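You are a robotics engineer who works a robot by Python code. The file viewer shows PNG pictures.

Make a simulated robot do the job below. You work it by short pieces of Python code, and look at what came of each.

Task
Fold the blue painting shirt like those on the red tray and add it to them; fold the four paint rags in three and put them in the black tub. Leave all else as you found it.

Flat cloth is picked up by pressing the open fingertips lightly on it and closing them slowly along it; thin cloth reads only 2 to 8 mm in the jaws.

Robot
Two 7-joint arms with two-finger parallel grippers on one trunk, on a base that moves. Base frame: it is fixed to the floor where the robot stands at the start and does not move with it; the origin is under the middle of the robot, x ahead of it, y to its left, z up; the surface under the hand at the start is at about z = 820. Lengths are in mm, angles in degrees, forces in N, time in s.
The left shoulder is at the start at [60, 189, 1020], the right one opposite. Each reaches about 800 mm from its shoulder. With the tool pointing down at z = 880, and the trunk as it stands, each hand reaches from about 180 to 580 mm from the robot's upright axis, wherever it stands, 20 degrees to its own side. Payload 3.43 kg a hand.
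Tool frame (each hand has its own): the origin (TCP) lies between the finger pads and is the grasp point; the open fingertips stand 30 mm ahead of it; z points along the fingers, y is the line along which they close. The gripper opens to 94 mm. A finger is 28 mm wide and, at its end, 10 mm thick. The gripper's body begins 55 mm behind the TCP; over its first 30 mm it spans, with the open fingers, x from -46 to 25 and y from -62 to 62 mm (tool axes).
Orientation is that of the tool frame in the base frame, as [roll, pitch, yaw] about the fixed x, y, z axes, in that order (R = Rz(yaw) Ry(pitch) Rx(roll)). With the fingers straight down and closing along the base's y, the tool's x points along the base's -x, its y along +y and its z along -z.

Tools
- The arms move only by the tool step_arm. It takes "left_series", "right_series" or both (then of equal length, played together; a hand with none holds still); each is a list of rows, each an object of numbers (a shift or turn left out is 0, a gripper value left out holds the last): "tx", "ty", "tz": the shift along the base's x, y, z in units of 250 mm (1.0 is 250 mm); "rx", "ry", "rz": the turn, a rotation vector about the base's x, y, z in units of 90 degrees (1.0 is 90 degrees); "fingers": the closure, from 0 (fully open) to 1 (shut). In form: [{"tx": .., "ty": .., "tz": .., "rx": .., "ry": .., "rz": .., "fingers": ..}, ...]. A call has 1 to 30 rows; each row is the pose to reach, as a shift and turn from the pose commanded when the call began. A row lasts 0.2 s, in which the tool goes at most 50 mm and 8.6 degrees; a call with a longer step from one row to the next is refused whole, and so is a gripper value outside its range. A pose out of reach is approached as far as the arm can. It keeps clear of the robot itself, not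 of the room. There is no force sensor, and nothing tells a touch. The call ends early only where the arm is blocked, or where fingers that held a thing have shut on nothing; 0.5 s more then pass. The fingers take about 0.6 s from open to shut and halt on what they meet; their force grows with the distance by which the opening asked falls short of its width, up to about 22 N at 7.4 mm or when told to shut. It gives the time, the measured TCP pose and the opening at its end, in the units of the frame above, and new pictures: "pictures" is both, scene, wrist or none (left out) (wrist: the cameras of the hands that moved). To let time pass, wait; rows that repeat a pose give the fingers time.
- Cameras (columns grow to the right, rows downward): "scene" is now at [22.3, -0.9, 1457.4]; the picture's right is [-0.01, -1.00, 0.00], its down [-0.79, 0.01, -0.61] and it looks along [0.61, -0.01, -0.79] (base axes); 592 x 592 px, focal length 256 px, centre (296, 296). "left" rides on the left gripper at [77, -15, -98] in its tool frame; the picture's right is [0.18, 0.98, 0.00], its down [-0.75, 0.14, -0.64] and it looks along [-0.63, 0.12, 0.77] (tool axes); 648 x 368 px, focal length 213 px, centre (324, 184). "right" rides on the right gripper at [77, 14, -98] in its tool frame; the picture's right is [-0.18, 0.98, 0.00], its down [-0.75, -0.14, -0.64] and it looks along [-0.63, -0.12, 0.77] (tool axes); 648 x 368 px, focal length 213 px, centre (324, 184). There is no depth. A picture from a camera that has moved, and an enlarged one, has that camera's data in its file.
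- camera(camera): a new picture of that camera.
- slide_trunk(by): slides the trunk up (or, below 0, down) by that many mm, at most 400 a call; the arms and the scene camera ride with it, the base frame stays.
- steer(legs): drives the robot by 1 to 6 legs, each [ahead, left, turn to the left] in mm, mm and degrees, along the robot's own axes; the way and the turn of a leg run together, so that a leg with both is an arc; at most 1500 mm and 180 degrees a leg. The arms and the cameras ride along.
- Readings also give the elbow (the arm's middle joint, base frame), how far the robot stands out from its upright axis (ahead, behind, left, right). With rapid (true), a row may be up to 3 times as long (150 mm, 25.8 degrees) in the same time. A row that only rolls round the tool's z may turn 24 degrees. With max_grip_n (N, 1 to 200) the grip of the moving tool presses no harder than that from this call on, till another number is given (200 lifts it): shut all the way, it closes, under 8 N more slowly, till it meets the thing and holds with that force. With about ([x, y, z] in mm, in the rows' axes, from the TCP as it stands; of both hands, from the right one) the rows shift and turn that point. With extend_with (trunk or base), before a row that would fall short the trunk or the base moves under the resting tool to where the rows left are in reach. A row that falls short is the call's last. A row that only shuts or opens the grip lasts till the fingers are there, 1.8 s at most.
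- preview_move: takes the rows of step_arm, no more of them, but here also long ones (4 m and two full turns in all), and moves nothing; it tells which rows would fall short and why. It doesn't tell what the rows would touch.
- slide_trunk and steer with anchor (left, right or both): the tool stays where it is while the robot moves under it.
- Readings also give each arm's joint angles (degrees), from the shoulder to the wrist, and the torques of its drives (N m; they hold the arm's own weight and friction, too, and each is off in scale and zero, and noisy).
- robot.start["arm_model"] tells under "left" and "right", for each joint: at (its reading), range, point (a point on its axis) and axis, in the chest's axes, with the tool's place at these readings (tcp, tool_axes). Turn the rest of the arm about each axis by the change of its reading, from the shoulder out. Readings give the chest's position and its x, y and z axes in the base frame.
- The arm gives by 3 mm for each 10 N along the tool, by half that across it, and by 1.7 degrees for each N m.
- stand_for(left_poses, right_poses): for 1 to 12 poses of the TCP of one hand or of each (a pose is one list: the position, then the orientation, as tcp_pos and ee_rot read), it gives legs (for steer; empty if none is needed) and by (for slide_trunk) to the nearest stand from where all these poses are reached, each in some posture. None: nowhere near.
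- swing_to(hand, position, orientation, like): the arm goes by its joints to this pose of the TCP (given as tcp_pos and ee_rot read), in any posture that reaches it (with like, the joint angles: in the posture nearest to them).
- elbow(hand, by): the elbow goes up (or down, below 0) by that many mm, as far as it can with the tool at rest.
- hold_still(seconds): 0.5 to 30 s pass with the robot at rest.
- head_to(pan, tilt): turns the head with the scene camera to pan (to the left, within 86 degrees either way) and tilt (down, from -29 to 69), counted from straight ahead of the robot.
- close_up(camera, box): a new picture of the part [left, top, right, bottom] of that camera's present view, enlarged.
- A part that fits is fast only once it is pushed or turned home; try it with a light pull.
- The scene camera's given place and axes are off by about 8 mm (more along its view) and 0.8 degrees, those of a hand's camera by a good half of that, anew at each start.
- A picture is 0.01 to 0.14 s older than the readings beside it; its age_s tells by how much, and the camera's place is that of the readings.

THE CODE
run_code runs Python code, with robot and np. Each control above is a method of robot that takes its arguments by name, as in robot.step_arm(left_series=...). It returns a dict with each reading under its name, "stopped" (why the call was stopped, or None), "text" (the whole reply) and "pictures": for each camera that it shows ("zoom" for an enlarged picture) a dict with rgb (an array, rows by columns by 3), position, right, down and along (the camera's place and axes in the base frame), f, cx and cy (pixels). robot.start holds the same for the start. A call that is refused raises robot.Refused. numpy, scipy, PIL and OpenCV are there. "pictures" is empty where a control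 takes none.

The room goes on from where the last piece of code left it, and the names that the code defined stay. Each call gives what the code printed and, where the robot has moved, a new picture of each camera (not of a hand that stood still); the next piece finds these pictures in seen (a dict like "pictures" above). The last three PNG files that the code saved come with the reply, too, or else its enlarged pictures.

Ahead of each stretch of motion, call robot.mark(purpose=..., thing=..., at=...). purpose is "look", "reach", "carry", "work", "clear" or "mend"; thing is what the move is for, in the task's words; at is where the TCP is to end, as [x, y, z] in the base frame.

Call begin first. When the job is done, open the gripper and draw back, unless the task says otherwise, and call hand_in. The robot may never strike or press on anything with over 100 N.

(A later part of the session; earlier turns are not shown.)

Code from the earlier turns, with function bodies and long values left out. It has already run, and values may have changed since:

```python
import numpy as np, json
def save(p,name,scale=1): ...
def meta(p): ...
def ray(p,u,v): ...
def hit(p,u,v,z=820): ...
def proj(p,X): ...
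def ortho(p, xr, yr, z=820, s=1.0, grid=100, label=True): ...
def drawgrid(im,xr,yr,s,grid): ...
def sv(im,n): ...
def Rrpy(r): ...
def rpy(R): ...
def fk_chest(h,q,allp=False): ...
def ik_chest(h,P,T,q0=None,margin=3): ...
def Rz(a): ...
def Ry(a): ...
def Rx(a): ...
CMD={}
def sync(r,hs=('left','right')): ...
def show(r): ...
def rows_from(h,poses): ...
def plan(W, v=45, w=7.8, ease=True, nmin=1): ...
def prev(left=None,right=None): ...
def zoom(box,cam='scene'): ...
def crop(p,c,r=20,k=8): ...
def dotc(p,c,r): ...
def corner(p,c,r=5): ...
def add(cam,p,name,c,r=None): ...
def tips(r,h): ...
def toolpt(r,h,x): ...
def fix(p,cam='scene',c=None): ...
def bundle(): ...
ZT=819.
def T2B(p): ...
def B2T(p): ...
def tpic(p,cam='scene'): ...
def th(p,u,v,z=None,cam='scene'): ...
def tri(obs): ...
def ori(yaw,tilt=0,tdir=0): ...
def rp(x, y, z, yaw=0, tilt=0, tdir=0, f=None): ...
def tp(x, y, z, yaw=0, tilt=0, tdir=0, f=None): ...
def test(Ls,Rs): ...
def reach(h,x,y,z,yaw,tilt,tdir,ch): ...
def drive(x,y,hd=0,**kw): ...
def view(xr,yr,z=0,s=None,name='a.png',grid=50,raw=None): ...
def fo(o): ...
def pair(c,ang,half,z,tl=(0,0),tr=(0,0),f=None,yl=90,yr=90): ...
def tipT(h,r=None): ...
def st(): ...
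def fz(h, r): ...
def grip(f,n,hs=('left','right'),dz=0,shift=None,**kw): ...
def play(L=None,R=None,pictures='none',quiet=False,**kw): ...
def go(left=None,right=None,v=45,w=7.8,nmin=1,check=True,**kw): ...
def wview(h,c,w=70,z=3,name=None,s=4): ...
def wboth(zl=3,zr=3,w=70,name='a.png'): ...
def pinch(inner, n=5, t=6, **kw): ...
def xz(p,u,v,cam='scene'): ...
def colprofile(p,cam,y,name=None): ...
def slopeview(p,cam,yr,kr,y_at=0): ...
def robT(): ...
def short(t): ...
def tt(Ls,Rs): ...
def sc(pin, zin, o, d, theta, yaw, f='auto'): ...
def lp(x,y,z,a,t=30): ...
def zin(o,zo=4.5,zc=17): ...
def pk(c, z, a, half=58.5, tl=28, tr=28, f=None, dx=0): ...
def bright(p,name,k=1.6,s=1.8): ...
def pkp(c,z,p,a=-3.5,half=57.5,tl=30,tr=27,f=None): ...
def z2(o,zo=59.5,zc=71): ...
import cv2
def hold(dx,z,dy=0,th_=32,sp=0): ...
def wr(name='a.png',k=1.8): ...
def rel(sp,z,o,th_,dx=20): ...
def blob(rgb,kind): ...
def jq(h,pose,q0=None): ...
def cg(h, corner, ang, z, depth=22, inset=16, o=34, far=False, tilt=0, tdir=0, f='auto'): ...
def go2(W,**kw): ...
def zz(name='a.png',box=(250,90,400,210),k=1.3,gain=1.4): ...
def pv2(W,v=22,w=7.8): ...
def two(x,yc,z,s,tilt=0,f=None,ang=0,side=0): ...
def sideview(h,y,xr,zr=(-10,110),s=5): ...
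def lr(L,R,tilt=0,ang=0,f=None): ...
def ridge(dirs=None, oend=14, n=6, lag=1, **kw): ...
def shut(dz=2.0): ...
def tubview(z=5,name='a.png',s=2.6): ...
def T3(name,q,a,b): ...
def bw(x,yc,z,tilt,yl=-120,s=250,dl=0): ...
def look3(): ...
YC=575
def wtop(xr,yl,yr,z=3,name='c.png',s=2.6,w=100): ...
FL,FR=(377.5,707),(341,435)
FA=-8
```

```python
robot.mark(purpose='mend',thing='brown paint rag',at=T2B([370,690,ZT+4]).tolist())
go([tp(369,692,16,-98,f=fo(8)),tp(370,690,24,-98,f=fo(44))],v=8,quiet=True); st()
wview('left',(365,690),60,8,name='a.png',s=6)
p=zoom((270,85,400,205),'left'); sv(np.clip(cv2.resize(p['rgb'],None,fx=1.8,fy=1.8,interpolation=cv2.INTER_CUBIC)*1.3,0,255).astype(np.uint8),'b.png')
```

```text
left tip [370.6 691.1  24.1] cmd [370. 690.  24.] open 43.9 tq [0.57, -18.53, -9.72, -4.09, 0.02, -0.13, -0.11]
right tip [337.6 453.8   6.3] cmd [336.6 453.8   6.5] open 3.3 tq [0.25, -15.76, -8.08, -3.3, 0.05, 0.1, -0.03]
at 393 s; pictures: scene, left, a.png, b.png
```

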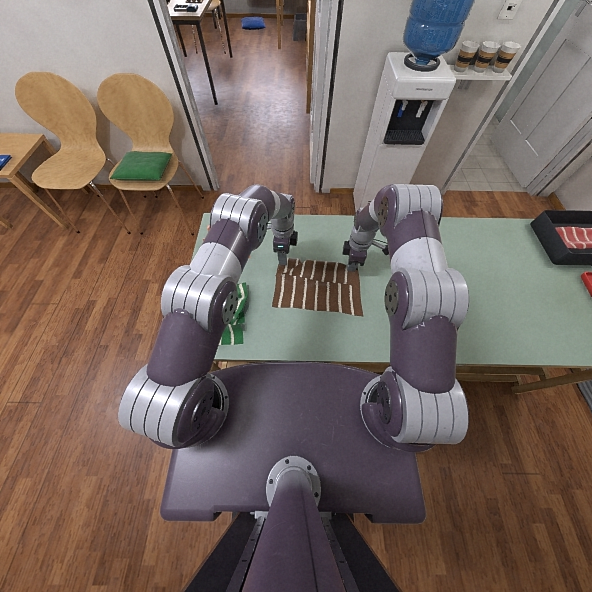

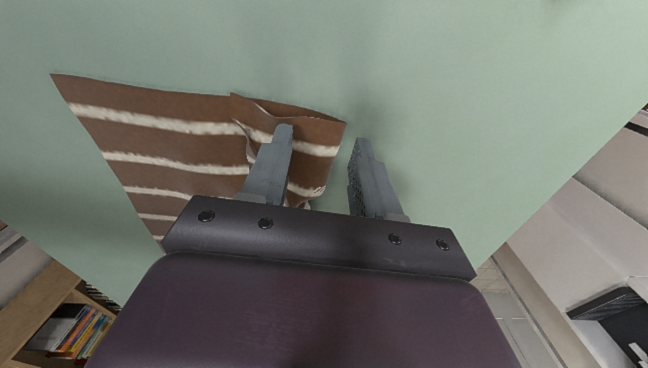

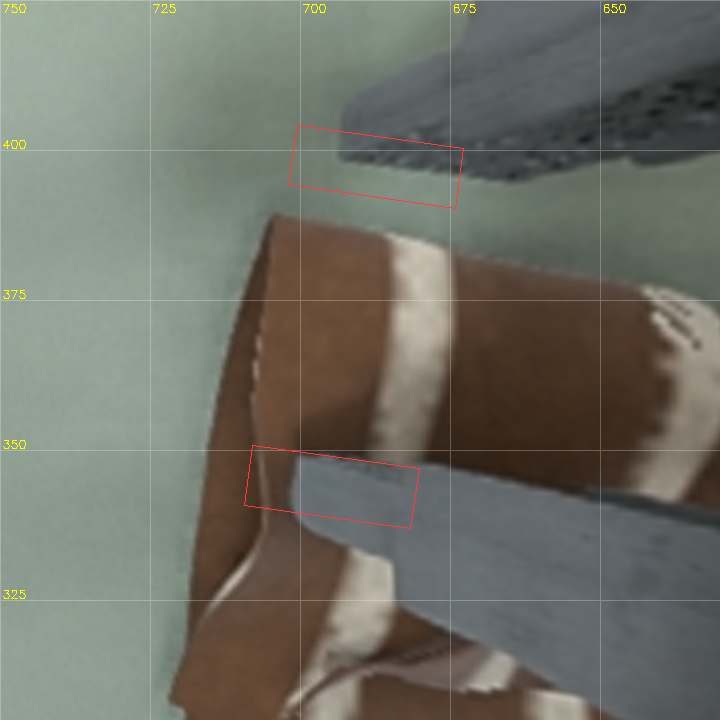

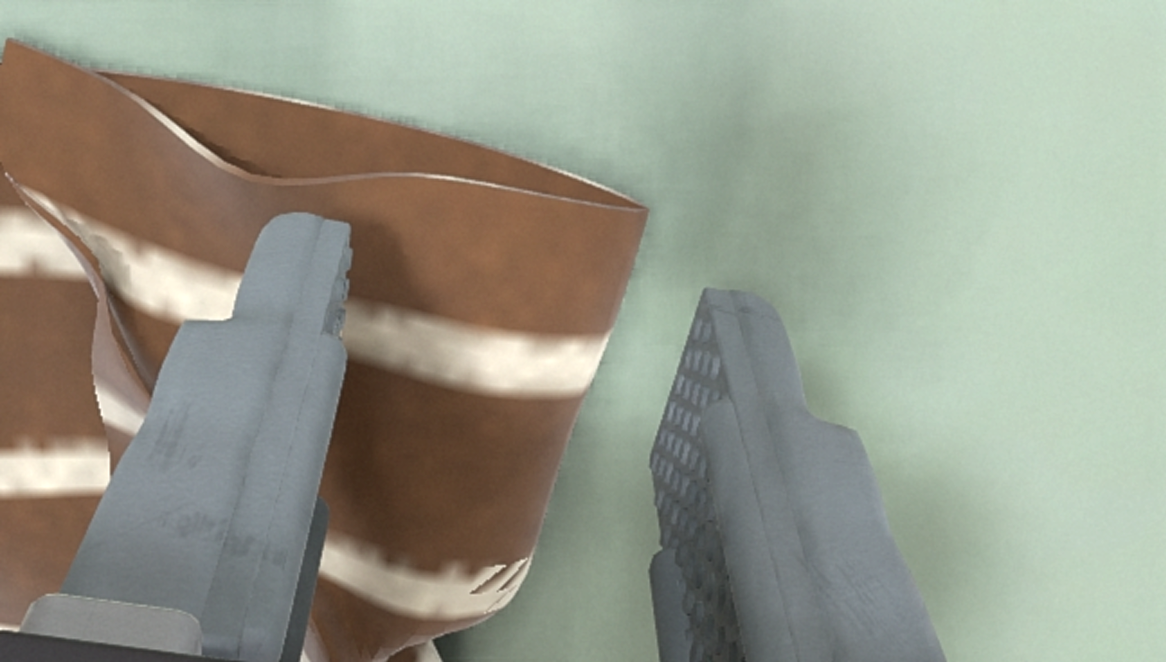

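```python
FL=(389,705); 
go([cg('left',FL,-9,14,29,18,38,True,tilt=3,tdir=171),cg('left',FL,-9,3.2,29,18,38,True,tilt=3,tdir=171)],v=10,quiet=True); st()
P,R,f0=CMD['left']
play([(P,R,f0+(fo(13)-f0)*(i+1)/4) for i in range(4)],None,quiet=True); st()
p=zoom((270,85,400,205),'left'); sv(np.clip(cv2.resize(p['rgb'],None,fx=1.8,fy=1.8,interpolation=cv2.INTER_CUBIC)*1.3,0,255).astype(np.uint8),'b.png')
```

```text
left tip [376.9 689.9   5.2] cmd [376.3 688.8   3.2] open 38.3 tq [0.96, -16.34, -9.01, -3.97, -0.05, -0.21, -0.11]
right tip [337.4 453.6   6.4] cmd [336.6 453.8   6.5] open 3.3 tq [0.2, -15.51, -8.24, -3.39, 0.06, 0.22, -0.04]
left tip [377.6 689.8   5.8] cmd [376.3 688.8   3.2] open 13.5 tq [0.42, -16.07, -7.6, -2.62, 0.0, 0.23, -0.08]
right tip [337.4 453.6   6.4] cmd [336.6 453.8   6.5] open 3.3 tq [0.38, -15.92, -8.22, -3.21, 0.02, 0.03, -0.05]
at 396 s; pictures: scene, left, b.png
```

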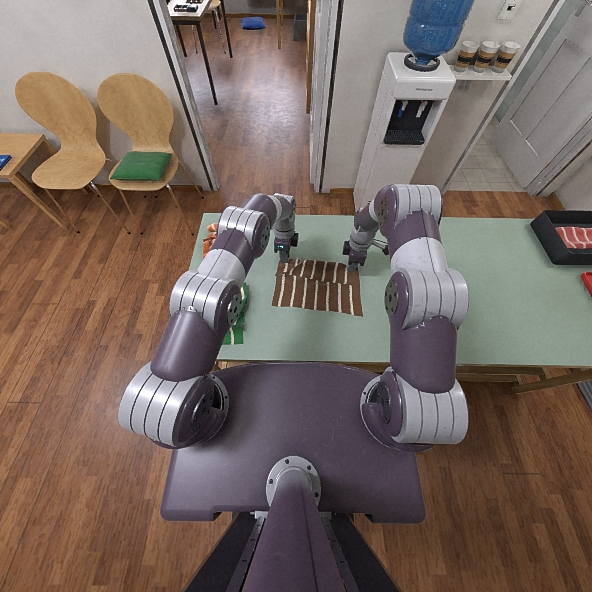

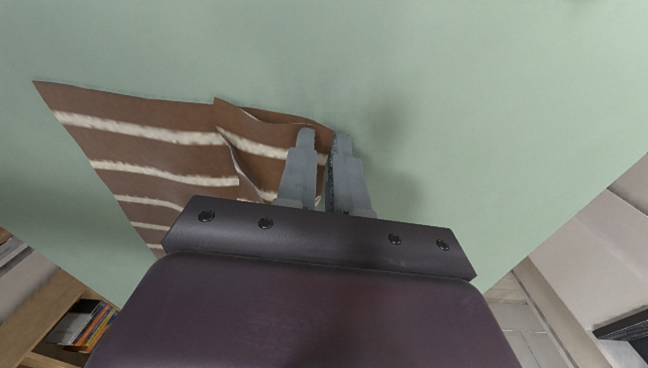

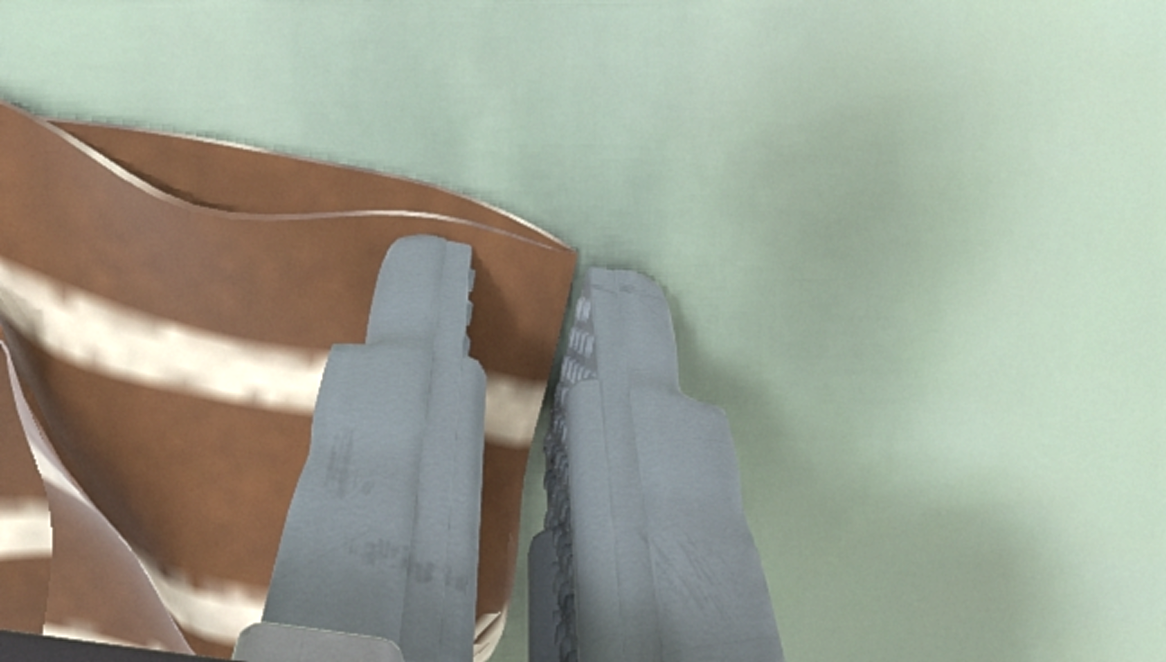

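```python
P,R,f0=CMD['left']
play([(P,R,fo(8)),(P+[0,0,0.5],R,fo(3)),(P+[0,0,1.5],R,1.0),(P+[0,0,3],R,1.0)],None,quiet=True); st()
p=zoom((270,85,400,205),'left'); sv(np.clip(cv2.resize(p['rgb'],None,fx=1.8,fy=1.8,interpolation=cv2.INTER_CUBIC)*1.3,0,255).astype(np.uint8),'b.png')
```

```text
left tip [377.6 689.2   8.1] cmd [376.3 688.8   6.2] open 5.9 tq [0.12, -16.07, -7.64, -2.73, -0.11, 0.27, -0.04]
right tip [337.4 453.5   6.4] cmd [336.6 453.8   6.5] open 3.3 tq [0.42, -15.62, -8.2, -3.39, 0.01, 0.07, -0.02]
at 397 s; pictures: scene, left, b.png
```

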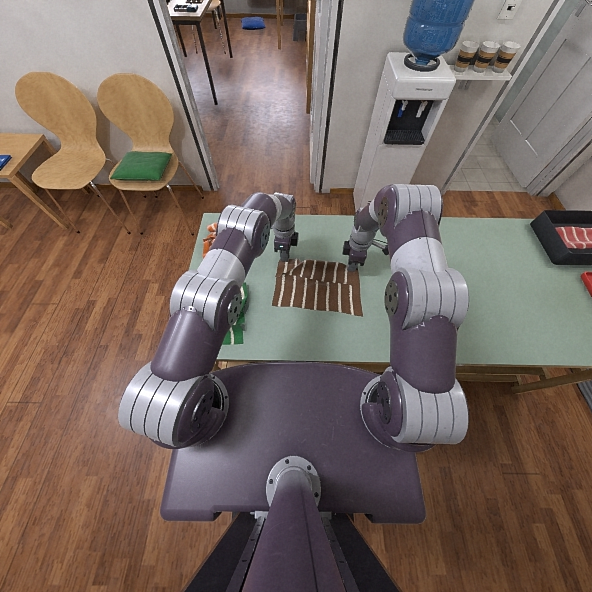

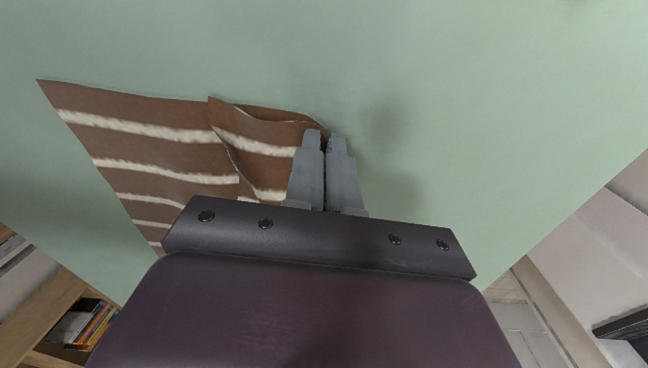

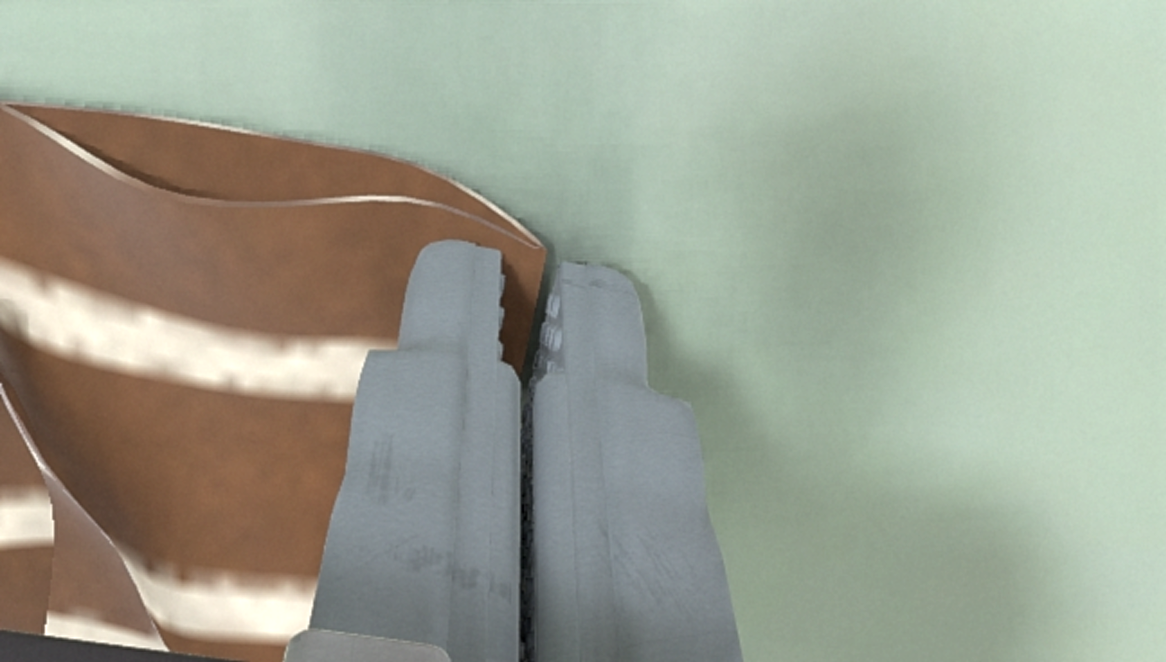

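```python
robot.mark(purpose='carry',thing='brown paint rag',at=T2B([350,575,ZT+50]).tolist())
go([tp(368,690,50,-98,2,0)],[tp(335,452,50,82,2,0)],v=15,quiet=True); st()
zz('a.png')
```

```text
left tip [368.2 691.2  50.3] cmd [368. 690.  50.] open 2.0 tq [0.27, -17.31, -10.17, -4.57, -0.07, -0.05, -0.04]
right tip [335.3 452.   49.5] cmd [335. 452.  50.] open 3.0 tq [0.26, -15.28, -8.76, -3.81, 0.01, 0.08, -0.04]
at 399 s; pictures: scene, right, left, a.png
```

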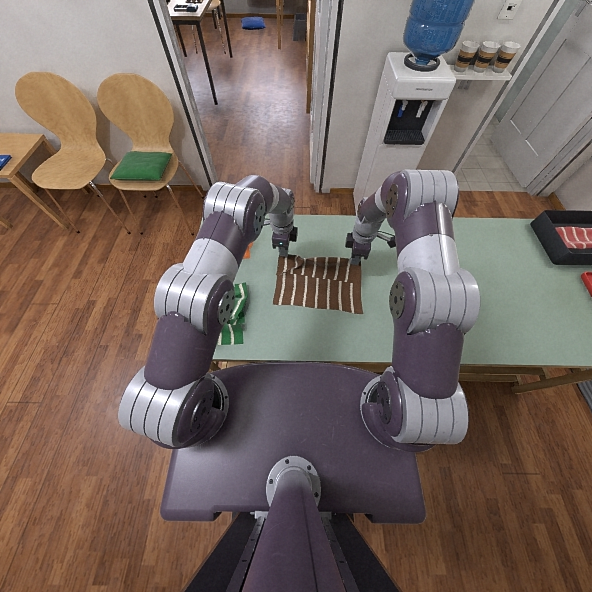

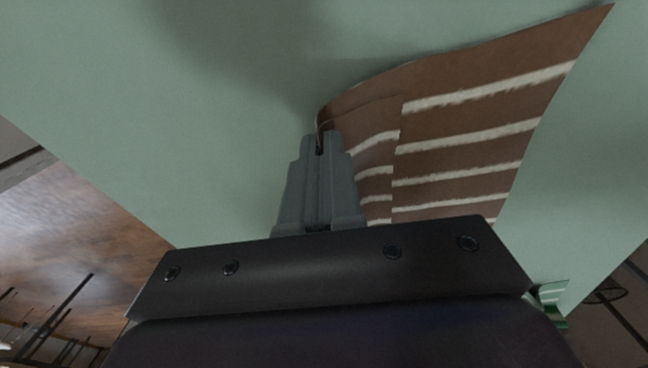

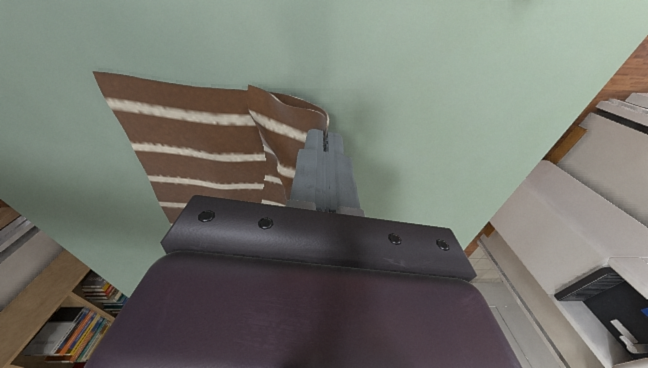

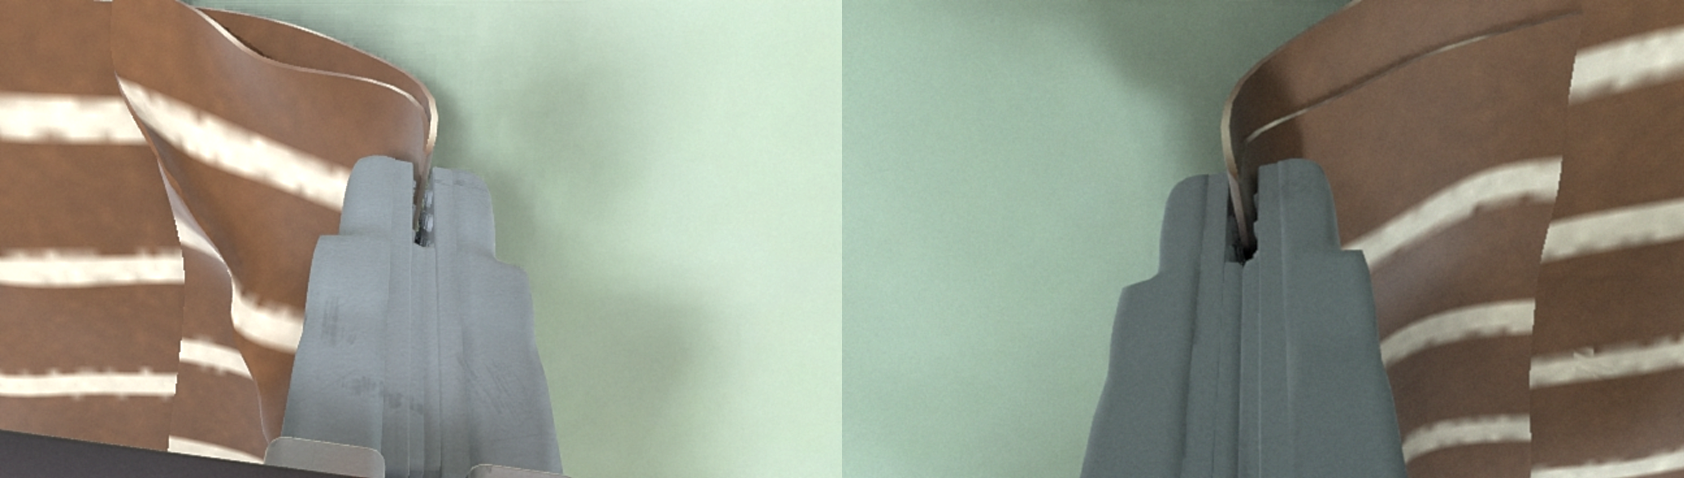

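```python
robot.mark(purpose='carry',thing='brown paint rag',at=T2B([400,630,ZT+292]).tolist())
go2([two(335,580,150,248,14,ang=-5),two(345,610,255,254,26,ang=-1),two(405,640,294,256,32)],v=38); st()
p=zoom((216,150,376,310)); save(p,'a.png',1.8)
zz('b.png',box=(200,20,460,240),k=1.2,gain=1.3)
```

```text
t 401.5 stop None | base [242.7, 613.6, -9.8] chest z 1160.9
  left [853.0, 633.4, 1138.2] [148.2, 0.0, 80.3] open 2.0 q [-8.7, 24.3, 8.7, 87.3, -9.9, 28.4, -73.6]
  right [810.2, 381.1, 1137.5] [-148.0, 0.0, -99.5] open 3.0 q [-7.5, 23.9, 9.6, 86.9, -8.1, 28.0, -76.9]
left tip [405.9 768.2 293.7] cmd [405. 768. 294.] open 2.0 tq [0.26, -13.14, -9.71, -5.71, -0.07, -0.71, -0.09]
right tip [406.3 512.3 293.1] cmd [405. 512. 294.] open 3.0 tq [0.25, -12.53, -9.09, -5.78, -0.05, -0.56, -0.05]
at 404 s; pictures: scene, right, left, a.png, b.png
```

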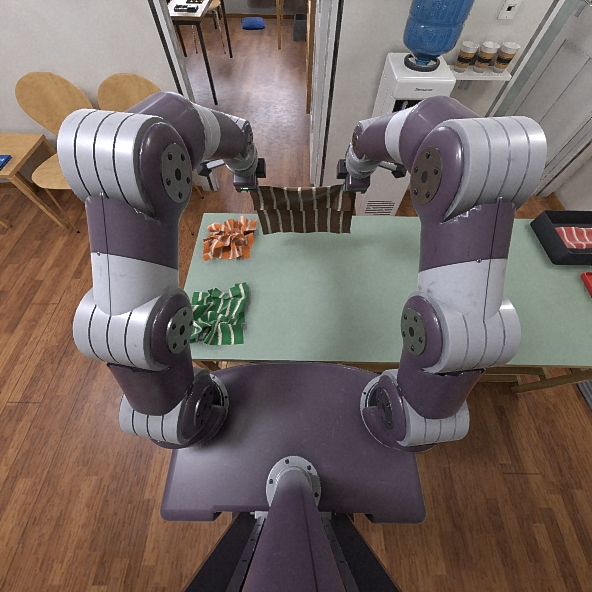

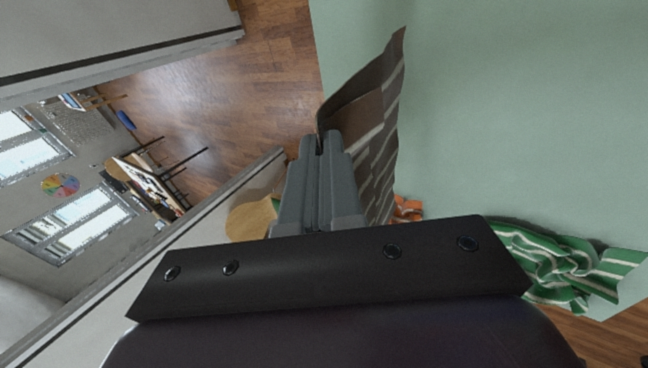

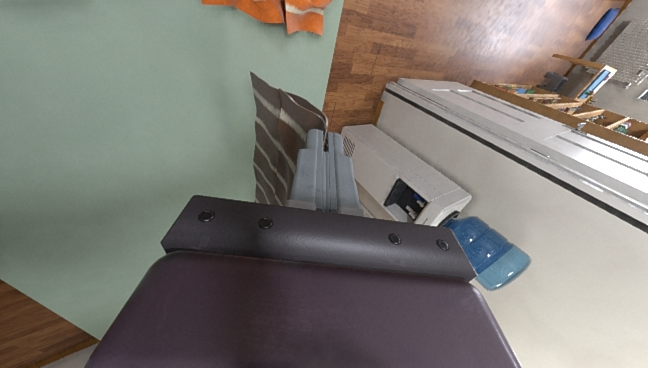

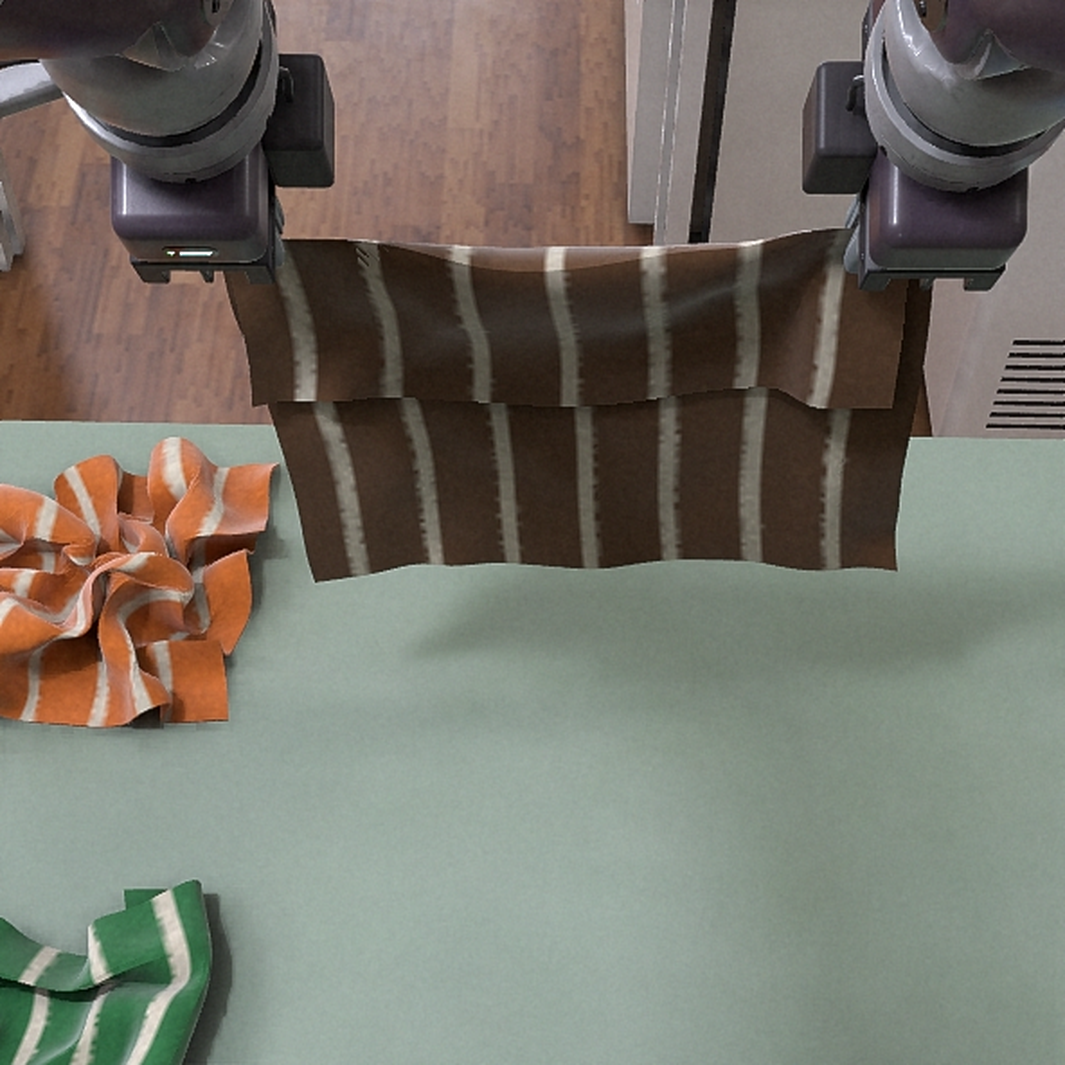

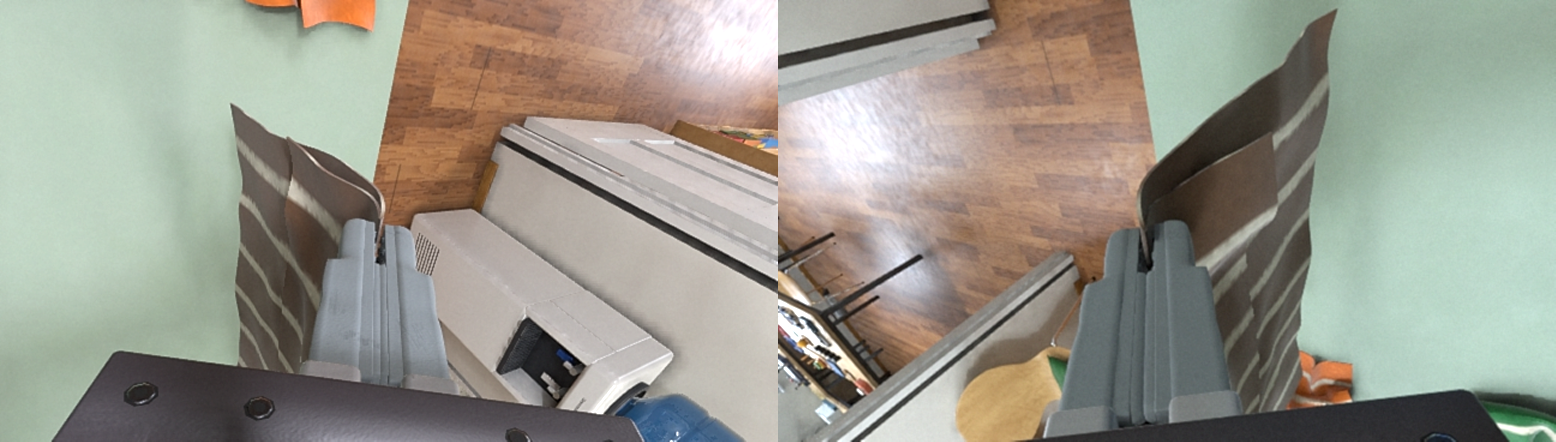

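```python
robot.mark(purpose='carry',thing='brown paint rag',at=T2B([400,-465,ZT+292]).tolist())
r=drive(-219,-458); st()
p=zoom((216,150,376,310)); save(p,'a.png',1.8)
pl=robot.camera(camera='left')['pictures']['left']; pr=robot.camera(camera='right')['pictures']['right']
sv(np.vstack([cv2.resize(q['rgb'],None,fx=1.8,fy=1.8,interpolation=cv2.INTER_CUBIC) for q in (pl,pr)]),'b.png')
```

```text
t 410.1 stop None | base [55.1, -459.3, -9.1] chest z 1161.1
  left [660.9, -430.0, 1137.8] [148.2, 0.1, 81.0] open 2.0 q [-8.6, 24.3, 8.7, 87.4, -9.9, 28.3, -73.8]
  right [621.5, -683.3, 1137.1] [-148.0, -0.1, -98.8] open 3.0 q [-7.5, 24.0, 9.6, 86.9, -8.1, 27.9, -76.8]
table pose [-214.2 -442.2    0.5]
left tip [ 395.9 -312.2  293.3] cmd [ 395.9 -312.2  293.3] open 2.0 tq [0.32, -13.68, -9.52, -5.41, -0.02, -0.71, -0.1]
right tip [ 399.8 -568.5  292.7] cmd [ 399.8 -568.5  292.7] open 3.0 tq [0.2, -13.46, -8.81, -5.27, -0.13, -0.59, -0.02]
at 411 s; pictures: scene, right, left, a.png, b.png
```

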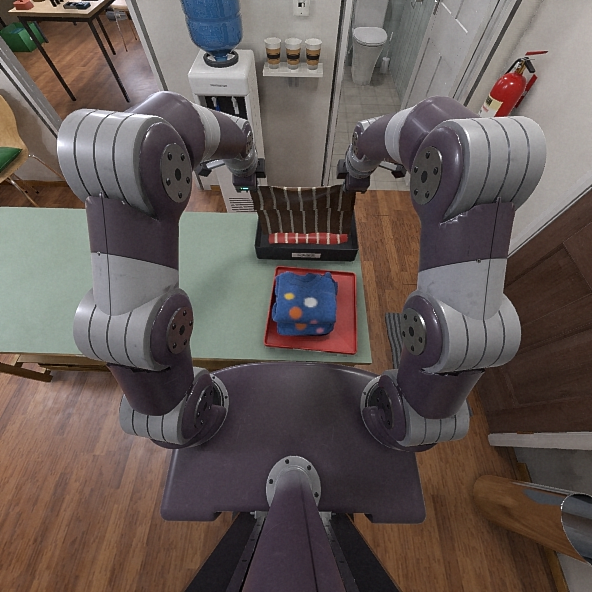

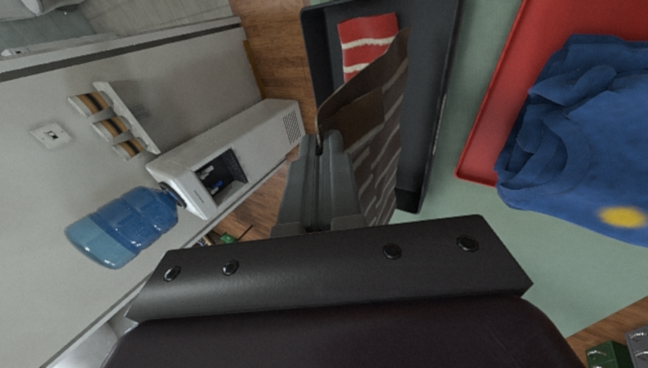

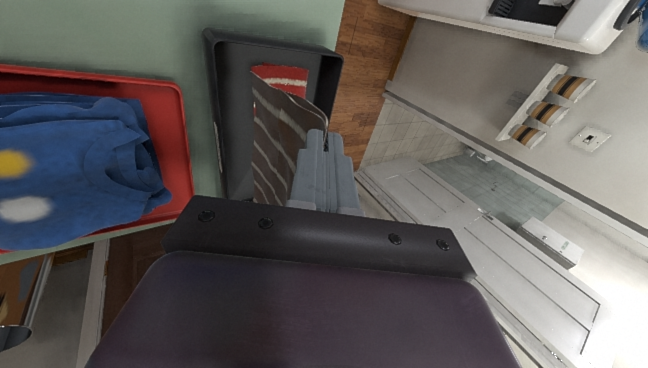

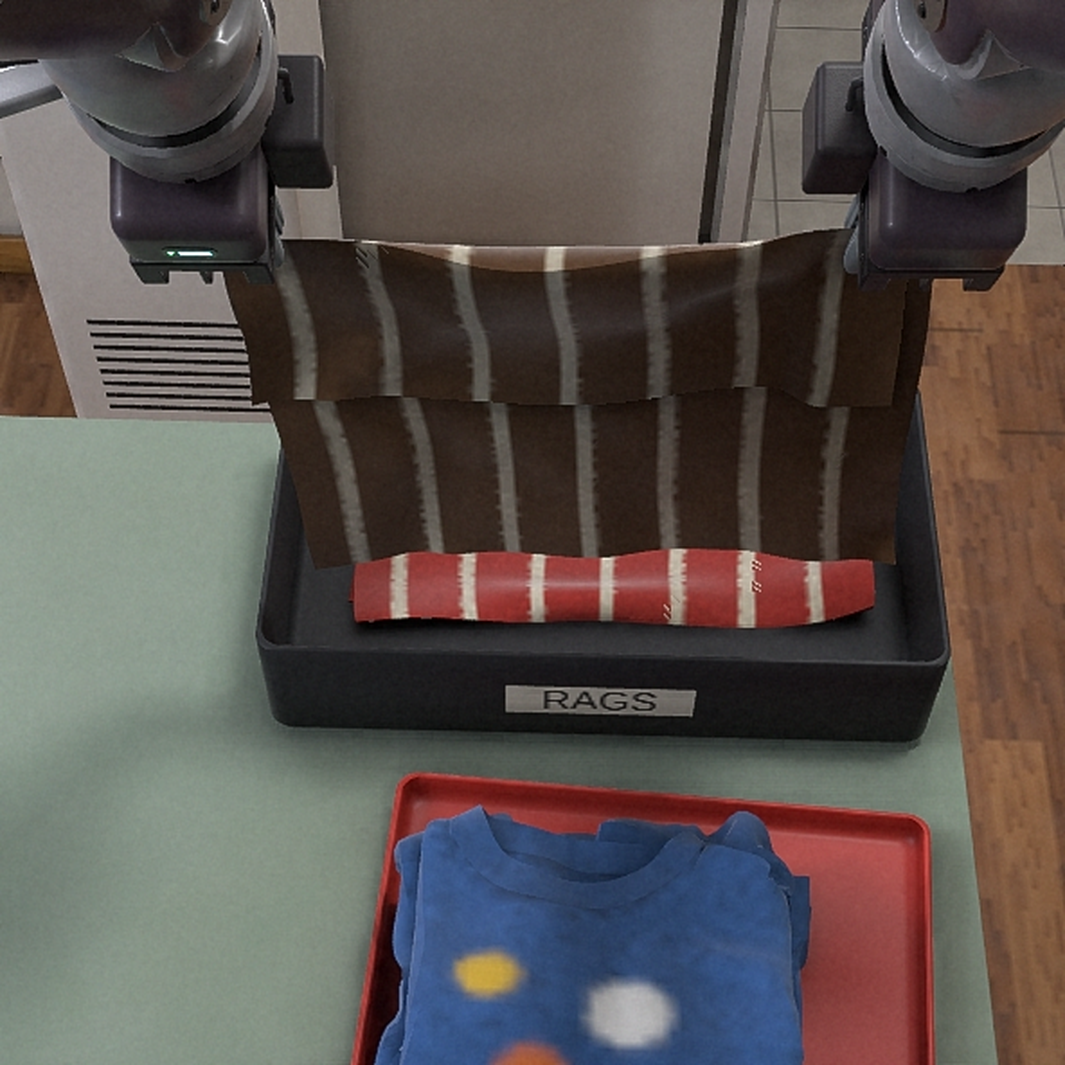

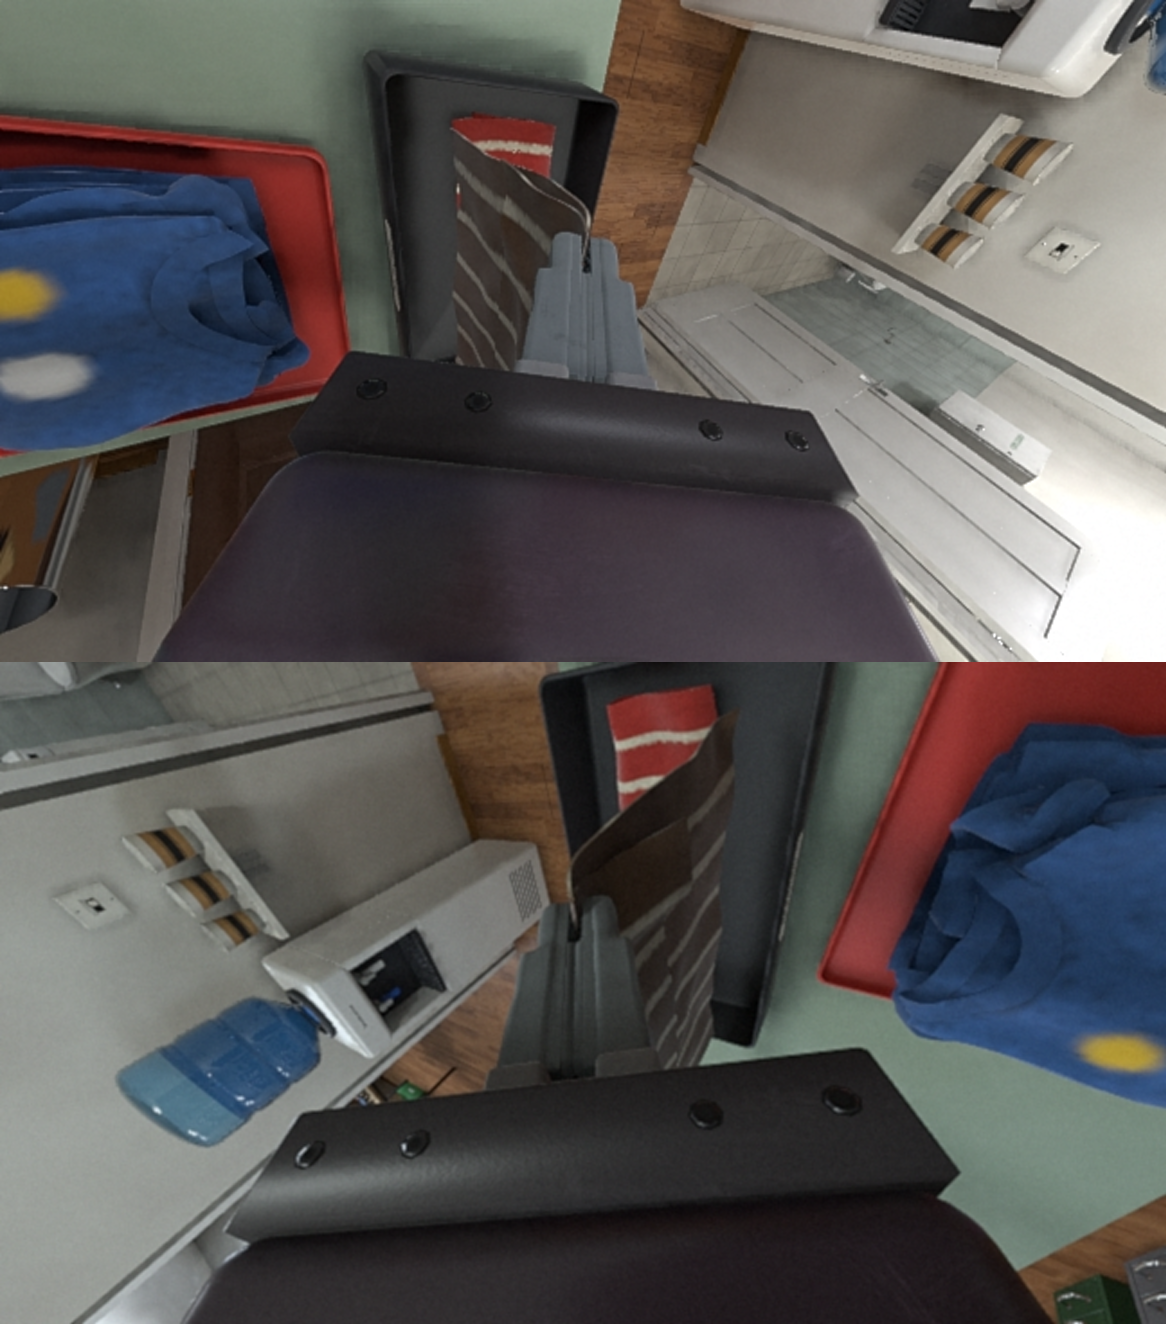

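```python
qL=tpic(pl,'left'); qR=tpic(pr,'right'); qZ=tpic(p); k=1/1.8
T3('hem L',qL,(449,128),(313,568)); T3('hem R',qR,(739,711-662),(895,565))
T3('flap R',qR,(689,818-662),(893,406))
T3('red NL',qL,(452,120),(356,621)); T3('red NR',qR,(711,685-662),(875,606))
```

```text
hem L [ 406.7 -317.    85.4] [array([-2.1, -2.9]), array([ 3.2, -2.9])]
hem R [ 398.2 -608.7  105.3] [array([ 1.1, -1.9]), array([-1.7, -1.1])]
flap R [ 386.7 -586.3  218.4] [array([ 0.9, -1.1]), array([-0.8, -0.9])]
red NL [ 432.  -330.3   13.8] [array([-1.2, -1.7]), array([ 2.1, -1.8])]
red NR [ 441.4 -616.4   24.9] [array([ 0.7, -1.3]), array([-1.3, -0.8])]
at 411 s; pictures: none, as the robot has not moved
```

```python
YT=-447
robot.mark(purpose='carry',thing='brown paint rag',at=T2B([520,YT,ZT+126]).tolist())
def tb(xl,zl,xr,zr,tilt,s=255,dy=0,f=None,ang=0): return lr((xl,YT+dy+s/2,zl),(xr,YT+dy-s/2,zr),tilt,ang,f)
go2([tb(404,256,406,238,30),tb(424,226,426,206,29),tb(522,134,520,119,30)],v=20); st()
tubview(18)
Z=view((350,590),(-660,-270),18,name='b.png',grid=25)
```

```text
t 414.7 stop None | base [55.2, -459.2, -9.1] chest z 1160.8
  left [784.3, -459.8, 979.8] [150.0, -0.2, 80.2] open 2.0 q [-7.4, 66.4, 2.0, 48.5, -6.5, 33.3, -78.7]
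  right [739.2, -710.0, 964.8] [-149.9, 0.1, -99.6] open 3.0 q [-5.2, 65.1, 4.5, 50.6, -5.5, 29.7, -80.4]
left tip [ 521.7 -320.9  134.8] cmd [ 522.  -319.5  134. ] open 2.0 tq [0.38, -19.1, -11.32, -5.66, -0.04, -0.61, -0.09]
right tip [ 519.5 -575.1  119.8] cmd [ 520.  -574.5  119. ] open 3.0 tq [0.21, -18.51, -10.37, -5.52, 0.0, -0.5, -0.05]
at 415 s; pictures: scene, right, left, a.png, b.png
```

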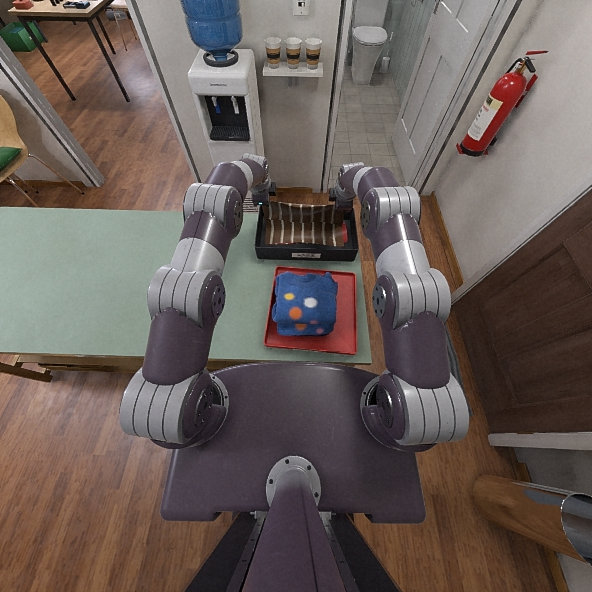

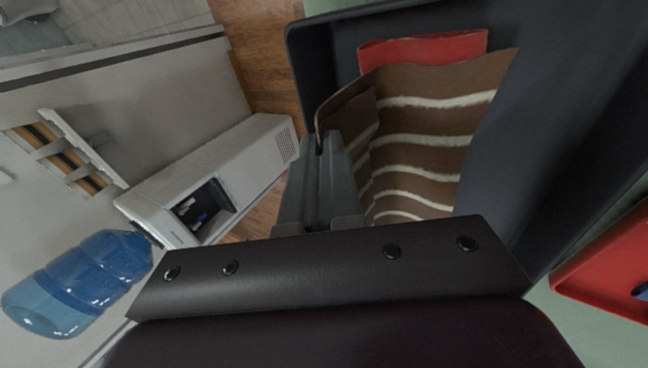

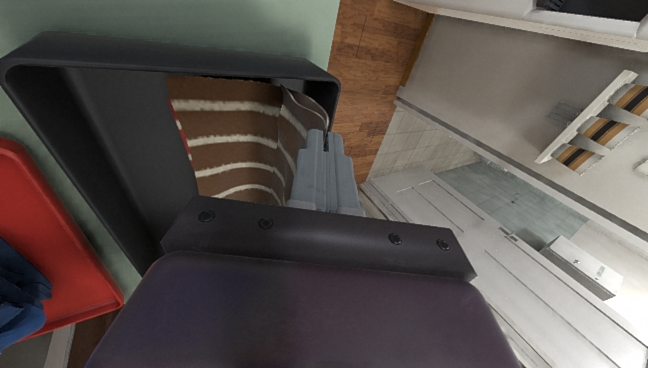

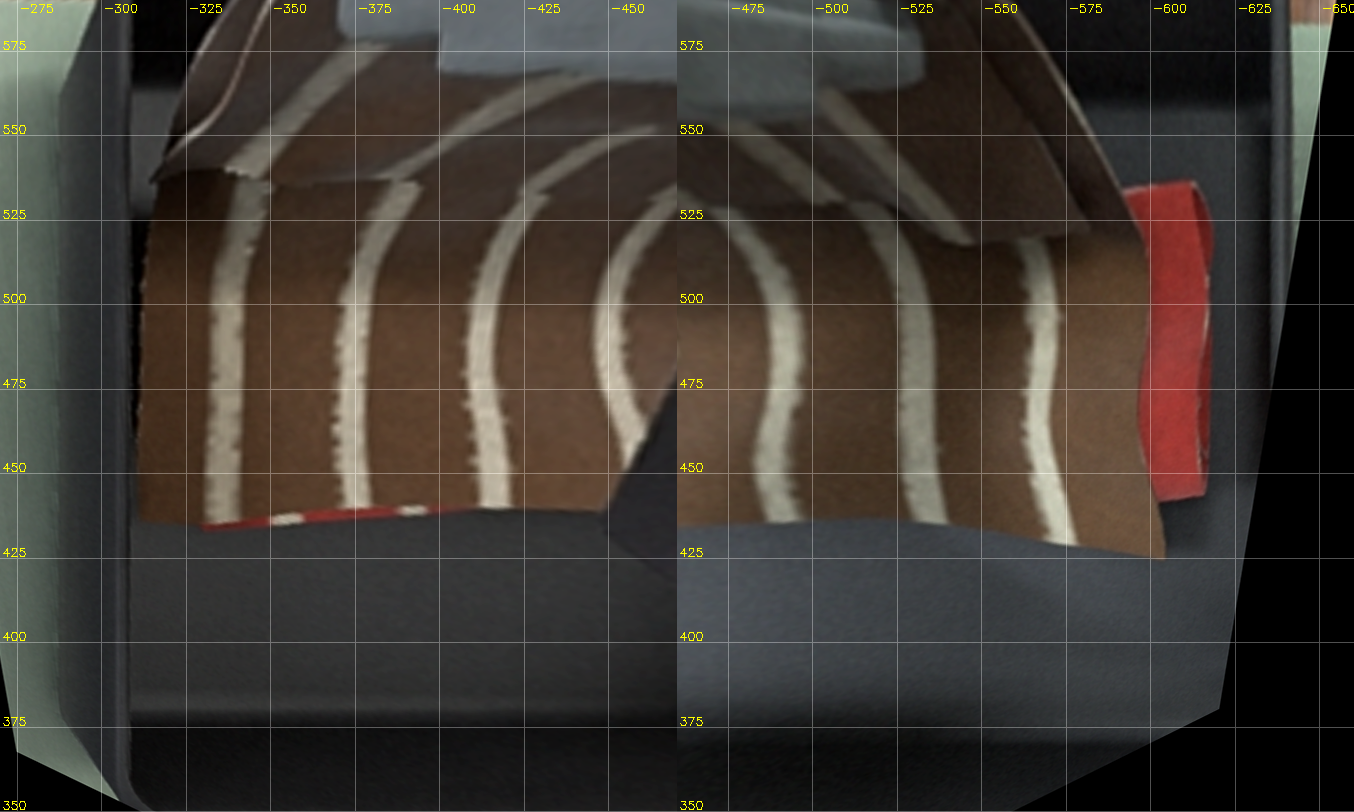

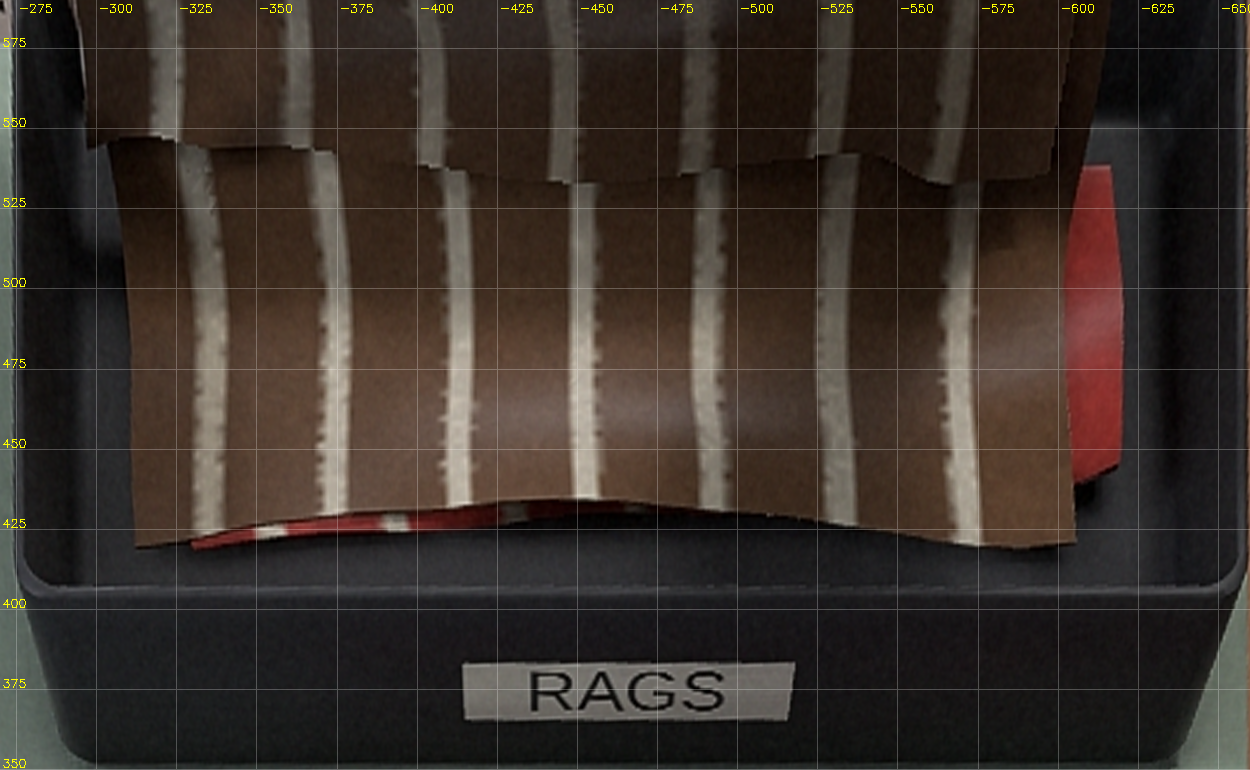

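```python
robot.mark(purpose='work',thing='brown paint rag',at=T2B([442,YT,ZT+34]).tolist())
go2([tb(515,118,513,105,30,dy=-2),tb(480,75,478,68,27,dy=-4),tb(443,36,442,37,24,dy=-5)],v=18); st()
tubview(26)
Z=view((350,590),(-660,-270),26,name='b.png',grid=25)
```

```text
t 416.9 stop None | base [55.2, -459.2, -9.1] chest z 1160.8
  left [708.0, -451.4, 883.2] [156.0, -0.1, 80.1] open 2.0 q [-8.7, 60.3, 13.7, 64.0, -10.6, 18.3, -72.7]
  right [663.8, -702.6, 883.8] [-156.3, 0.0, -99.6] open 3.0 q [-5.3, 58.6, 15.0, 65.5, -7.7, 17.3, -77.5]
left tip [ 442.3 -325.5   36.8] cmd [ 443.  -324.5   36. ] open 2.0 tq [0.5, -17.47, -10.33, -4.63, 0.05, -0.44, -0.11]
right tip [ 440.9 -580.6   37.3] cmd [ 442.  -579.5   37. ] open 3.0 tq [0.29, -17.0, -9.73, -4.48, 0.09, -0.36, -0.09]
at 417 s; pictures: scene, right, left, a.png, b.png
```

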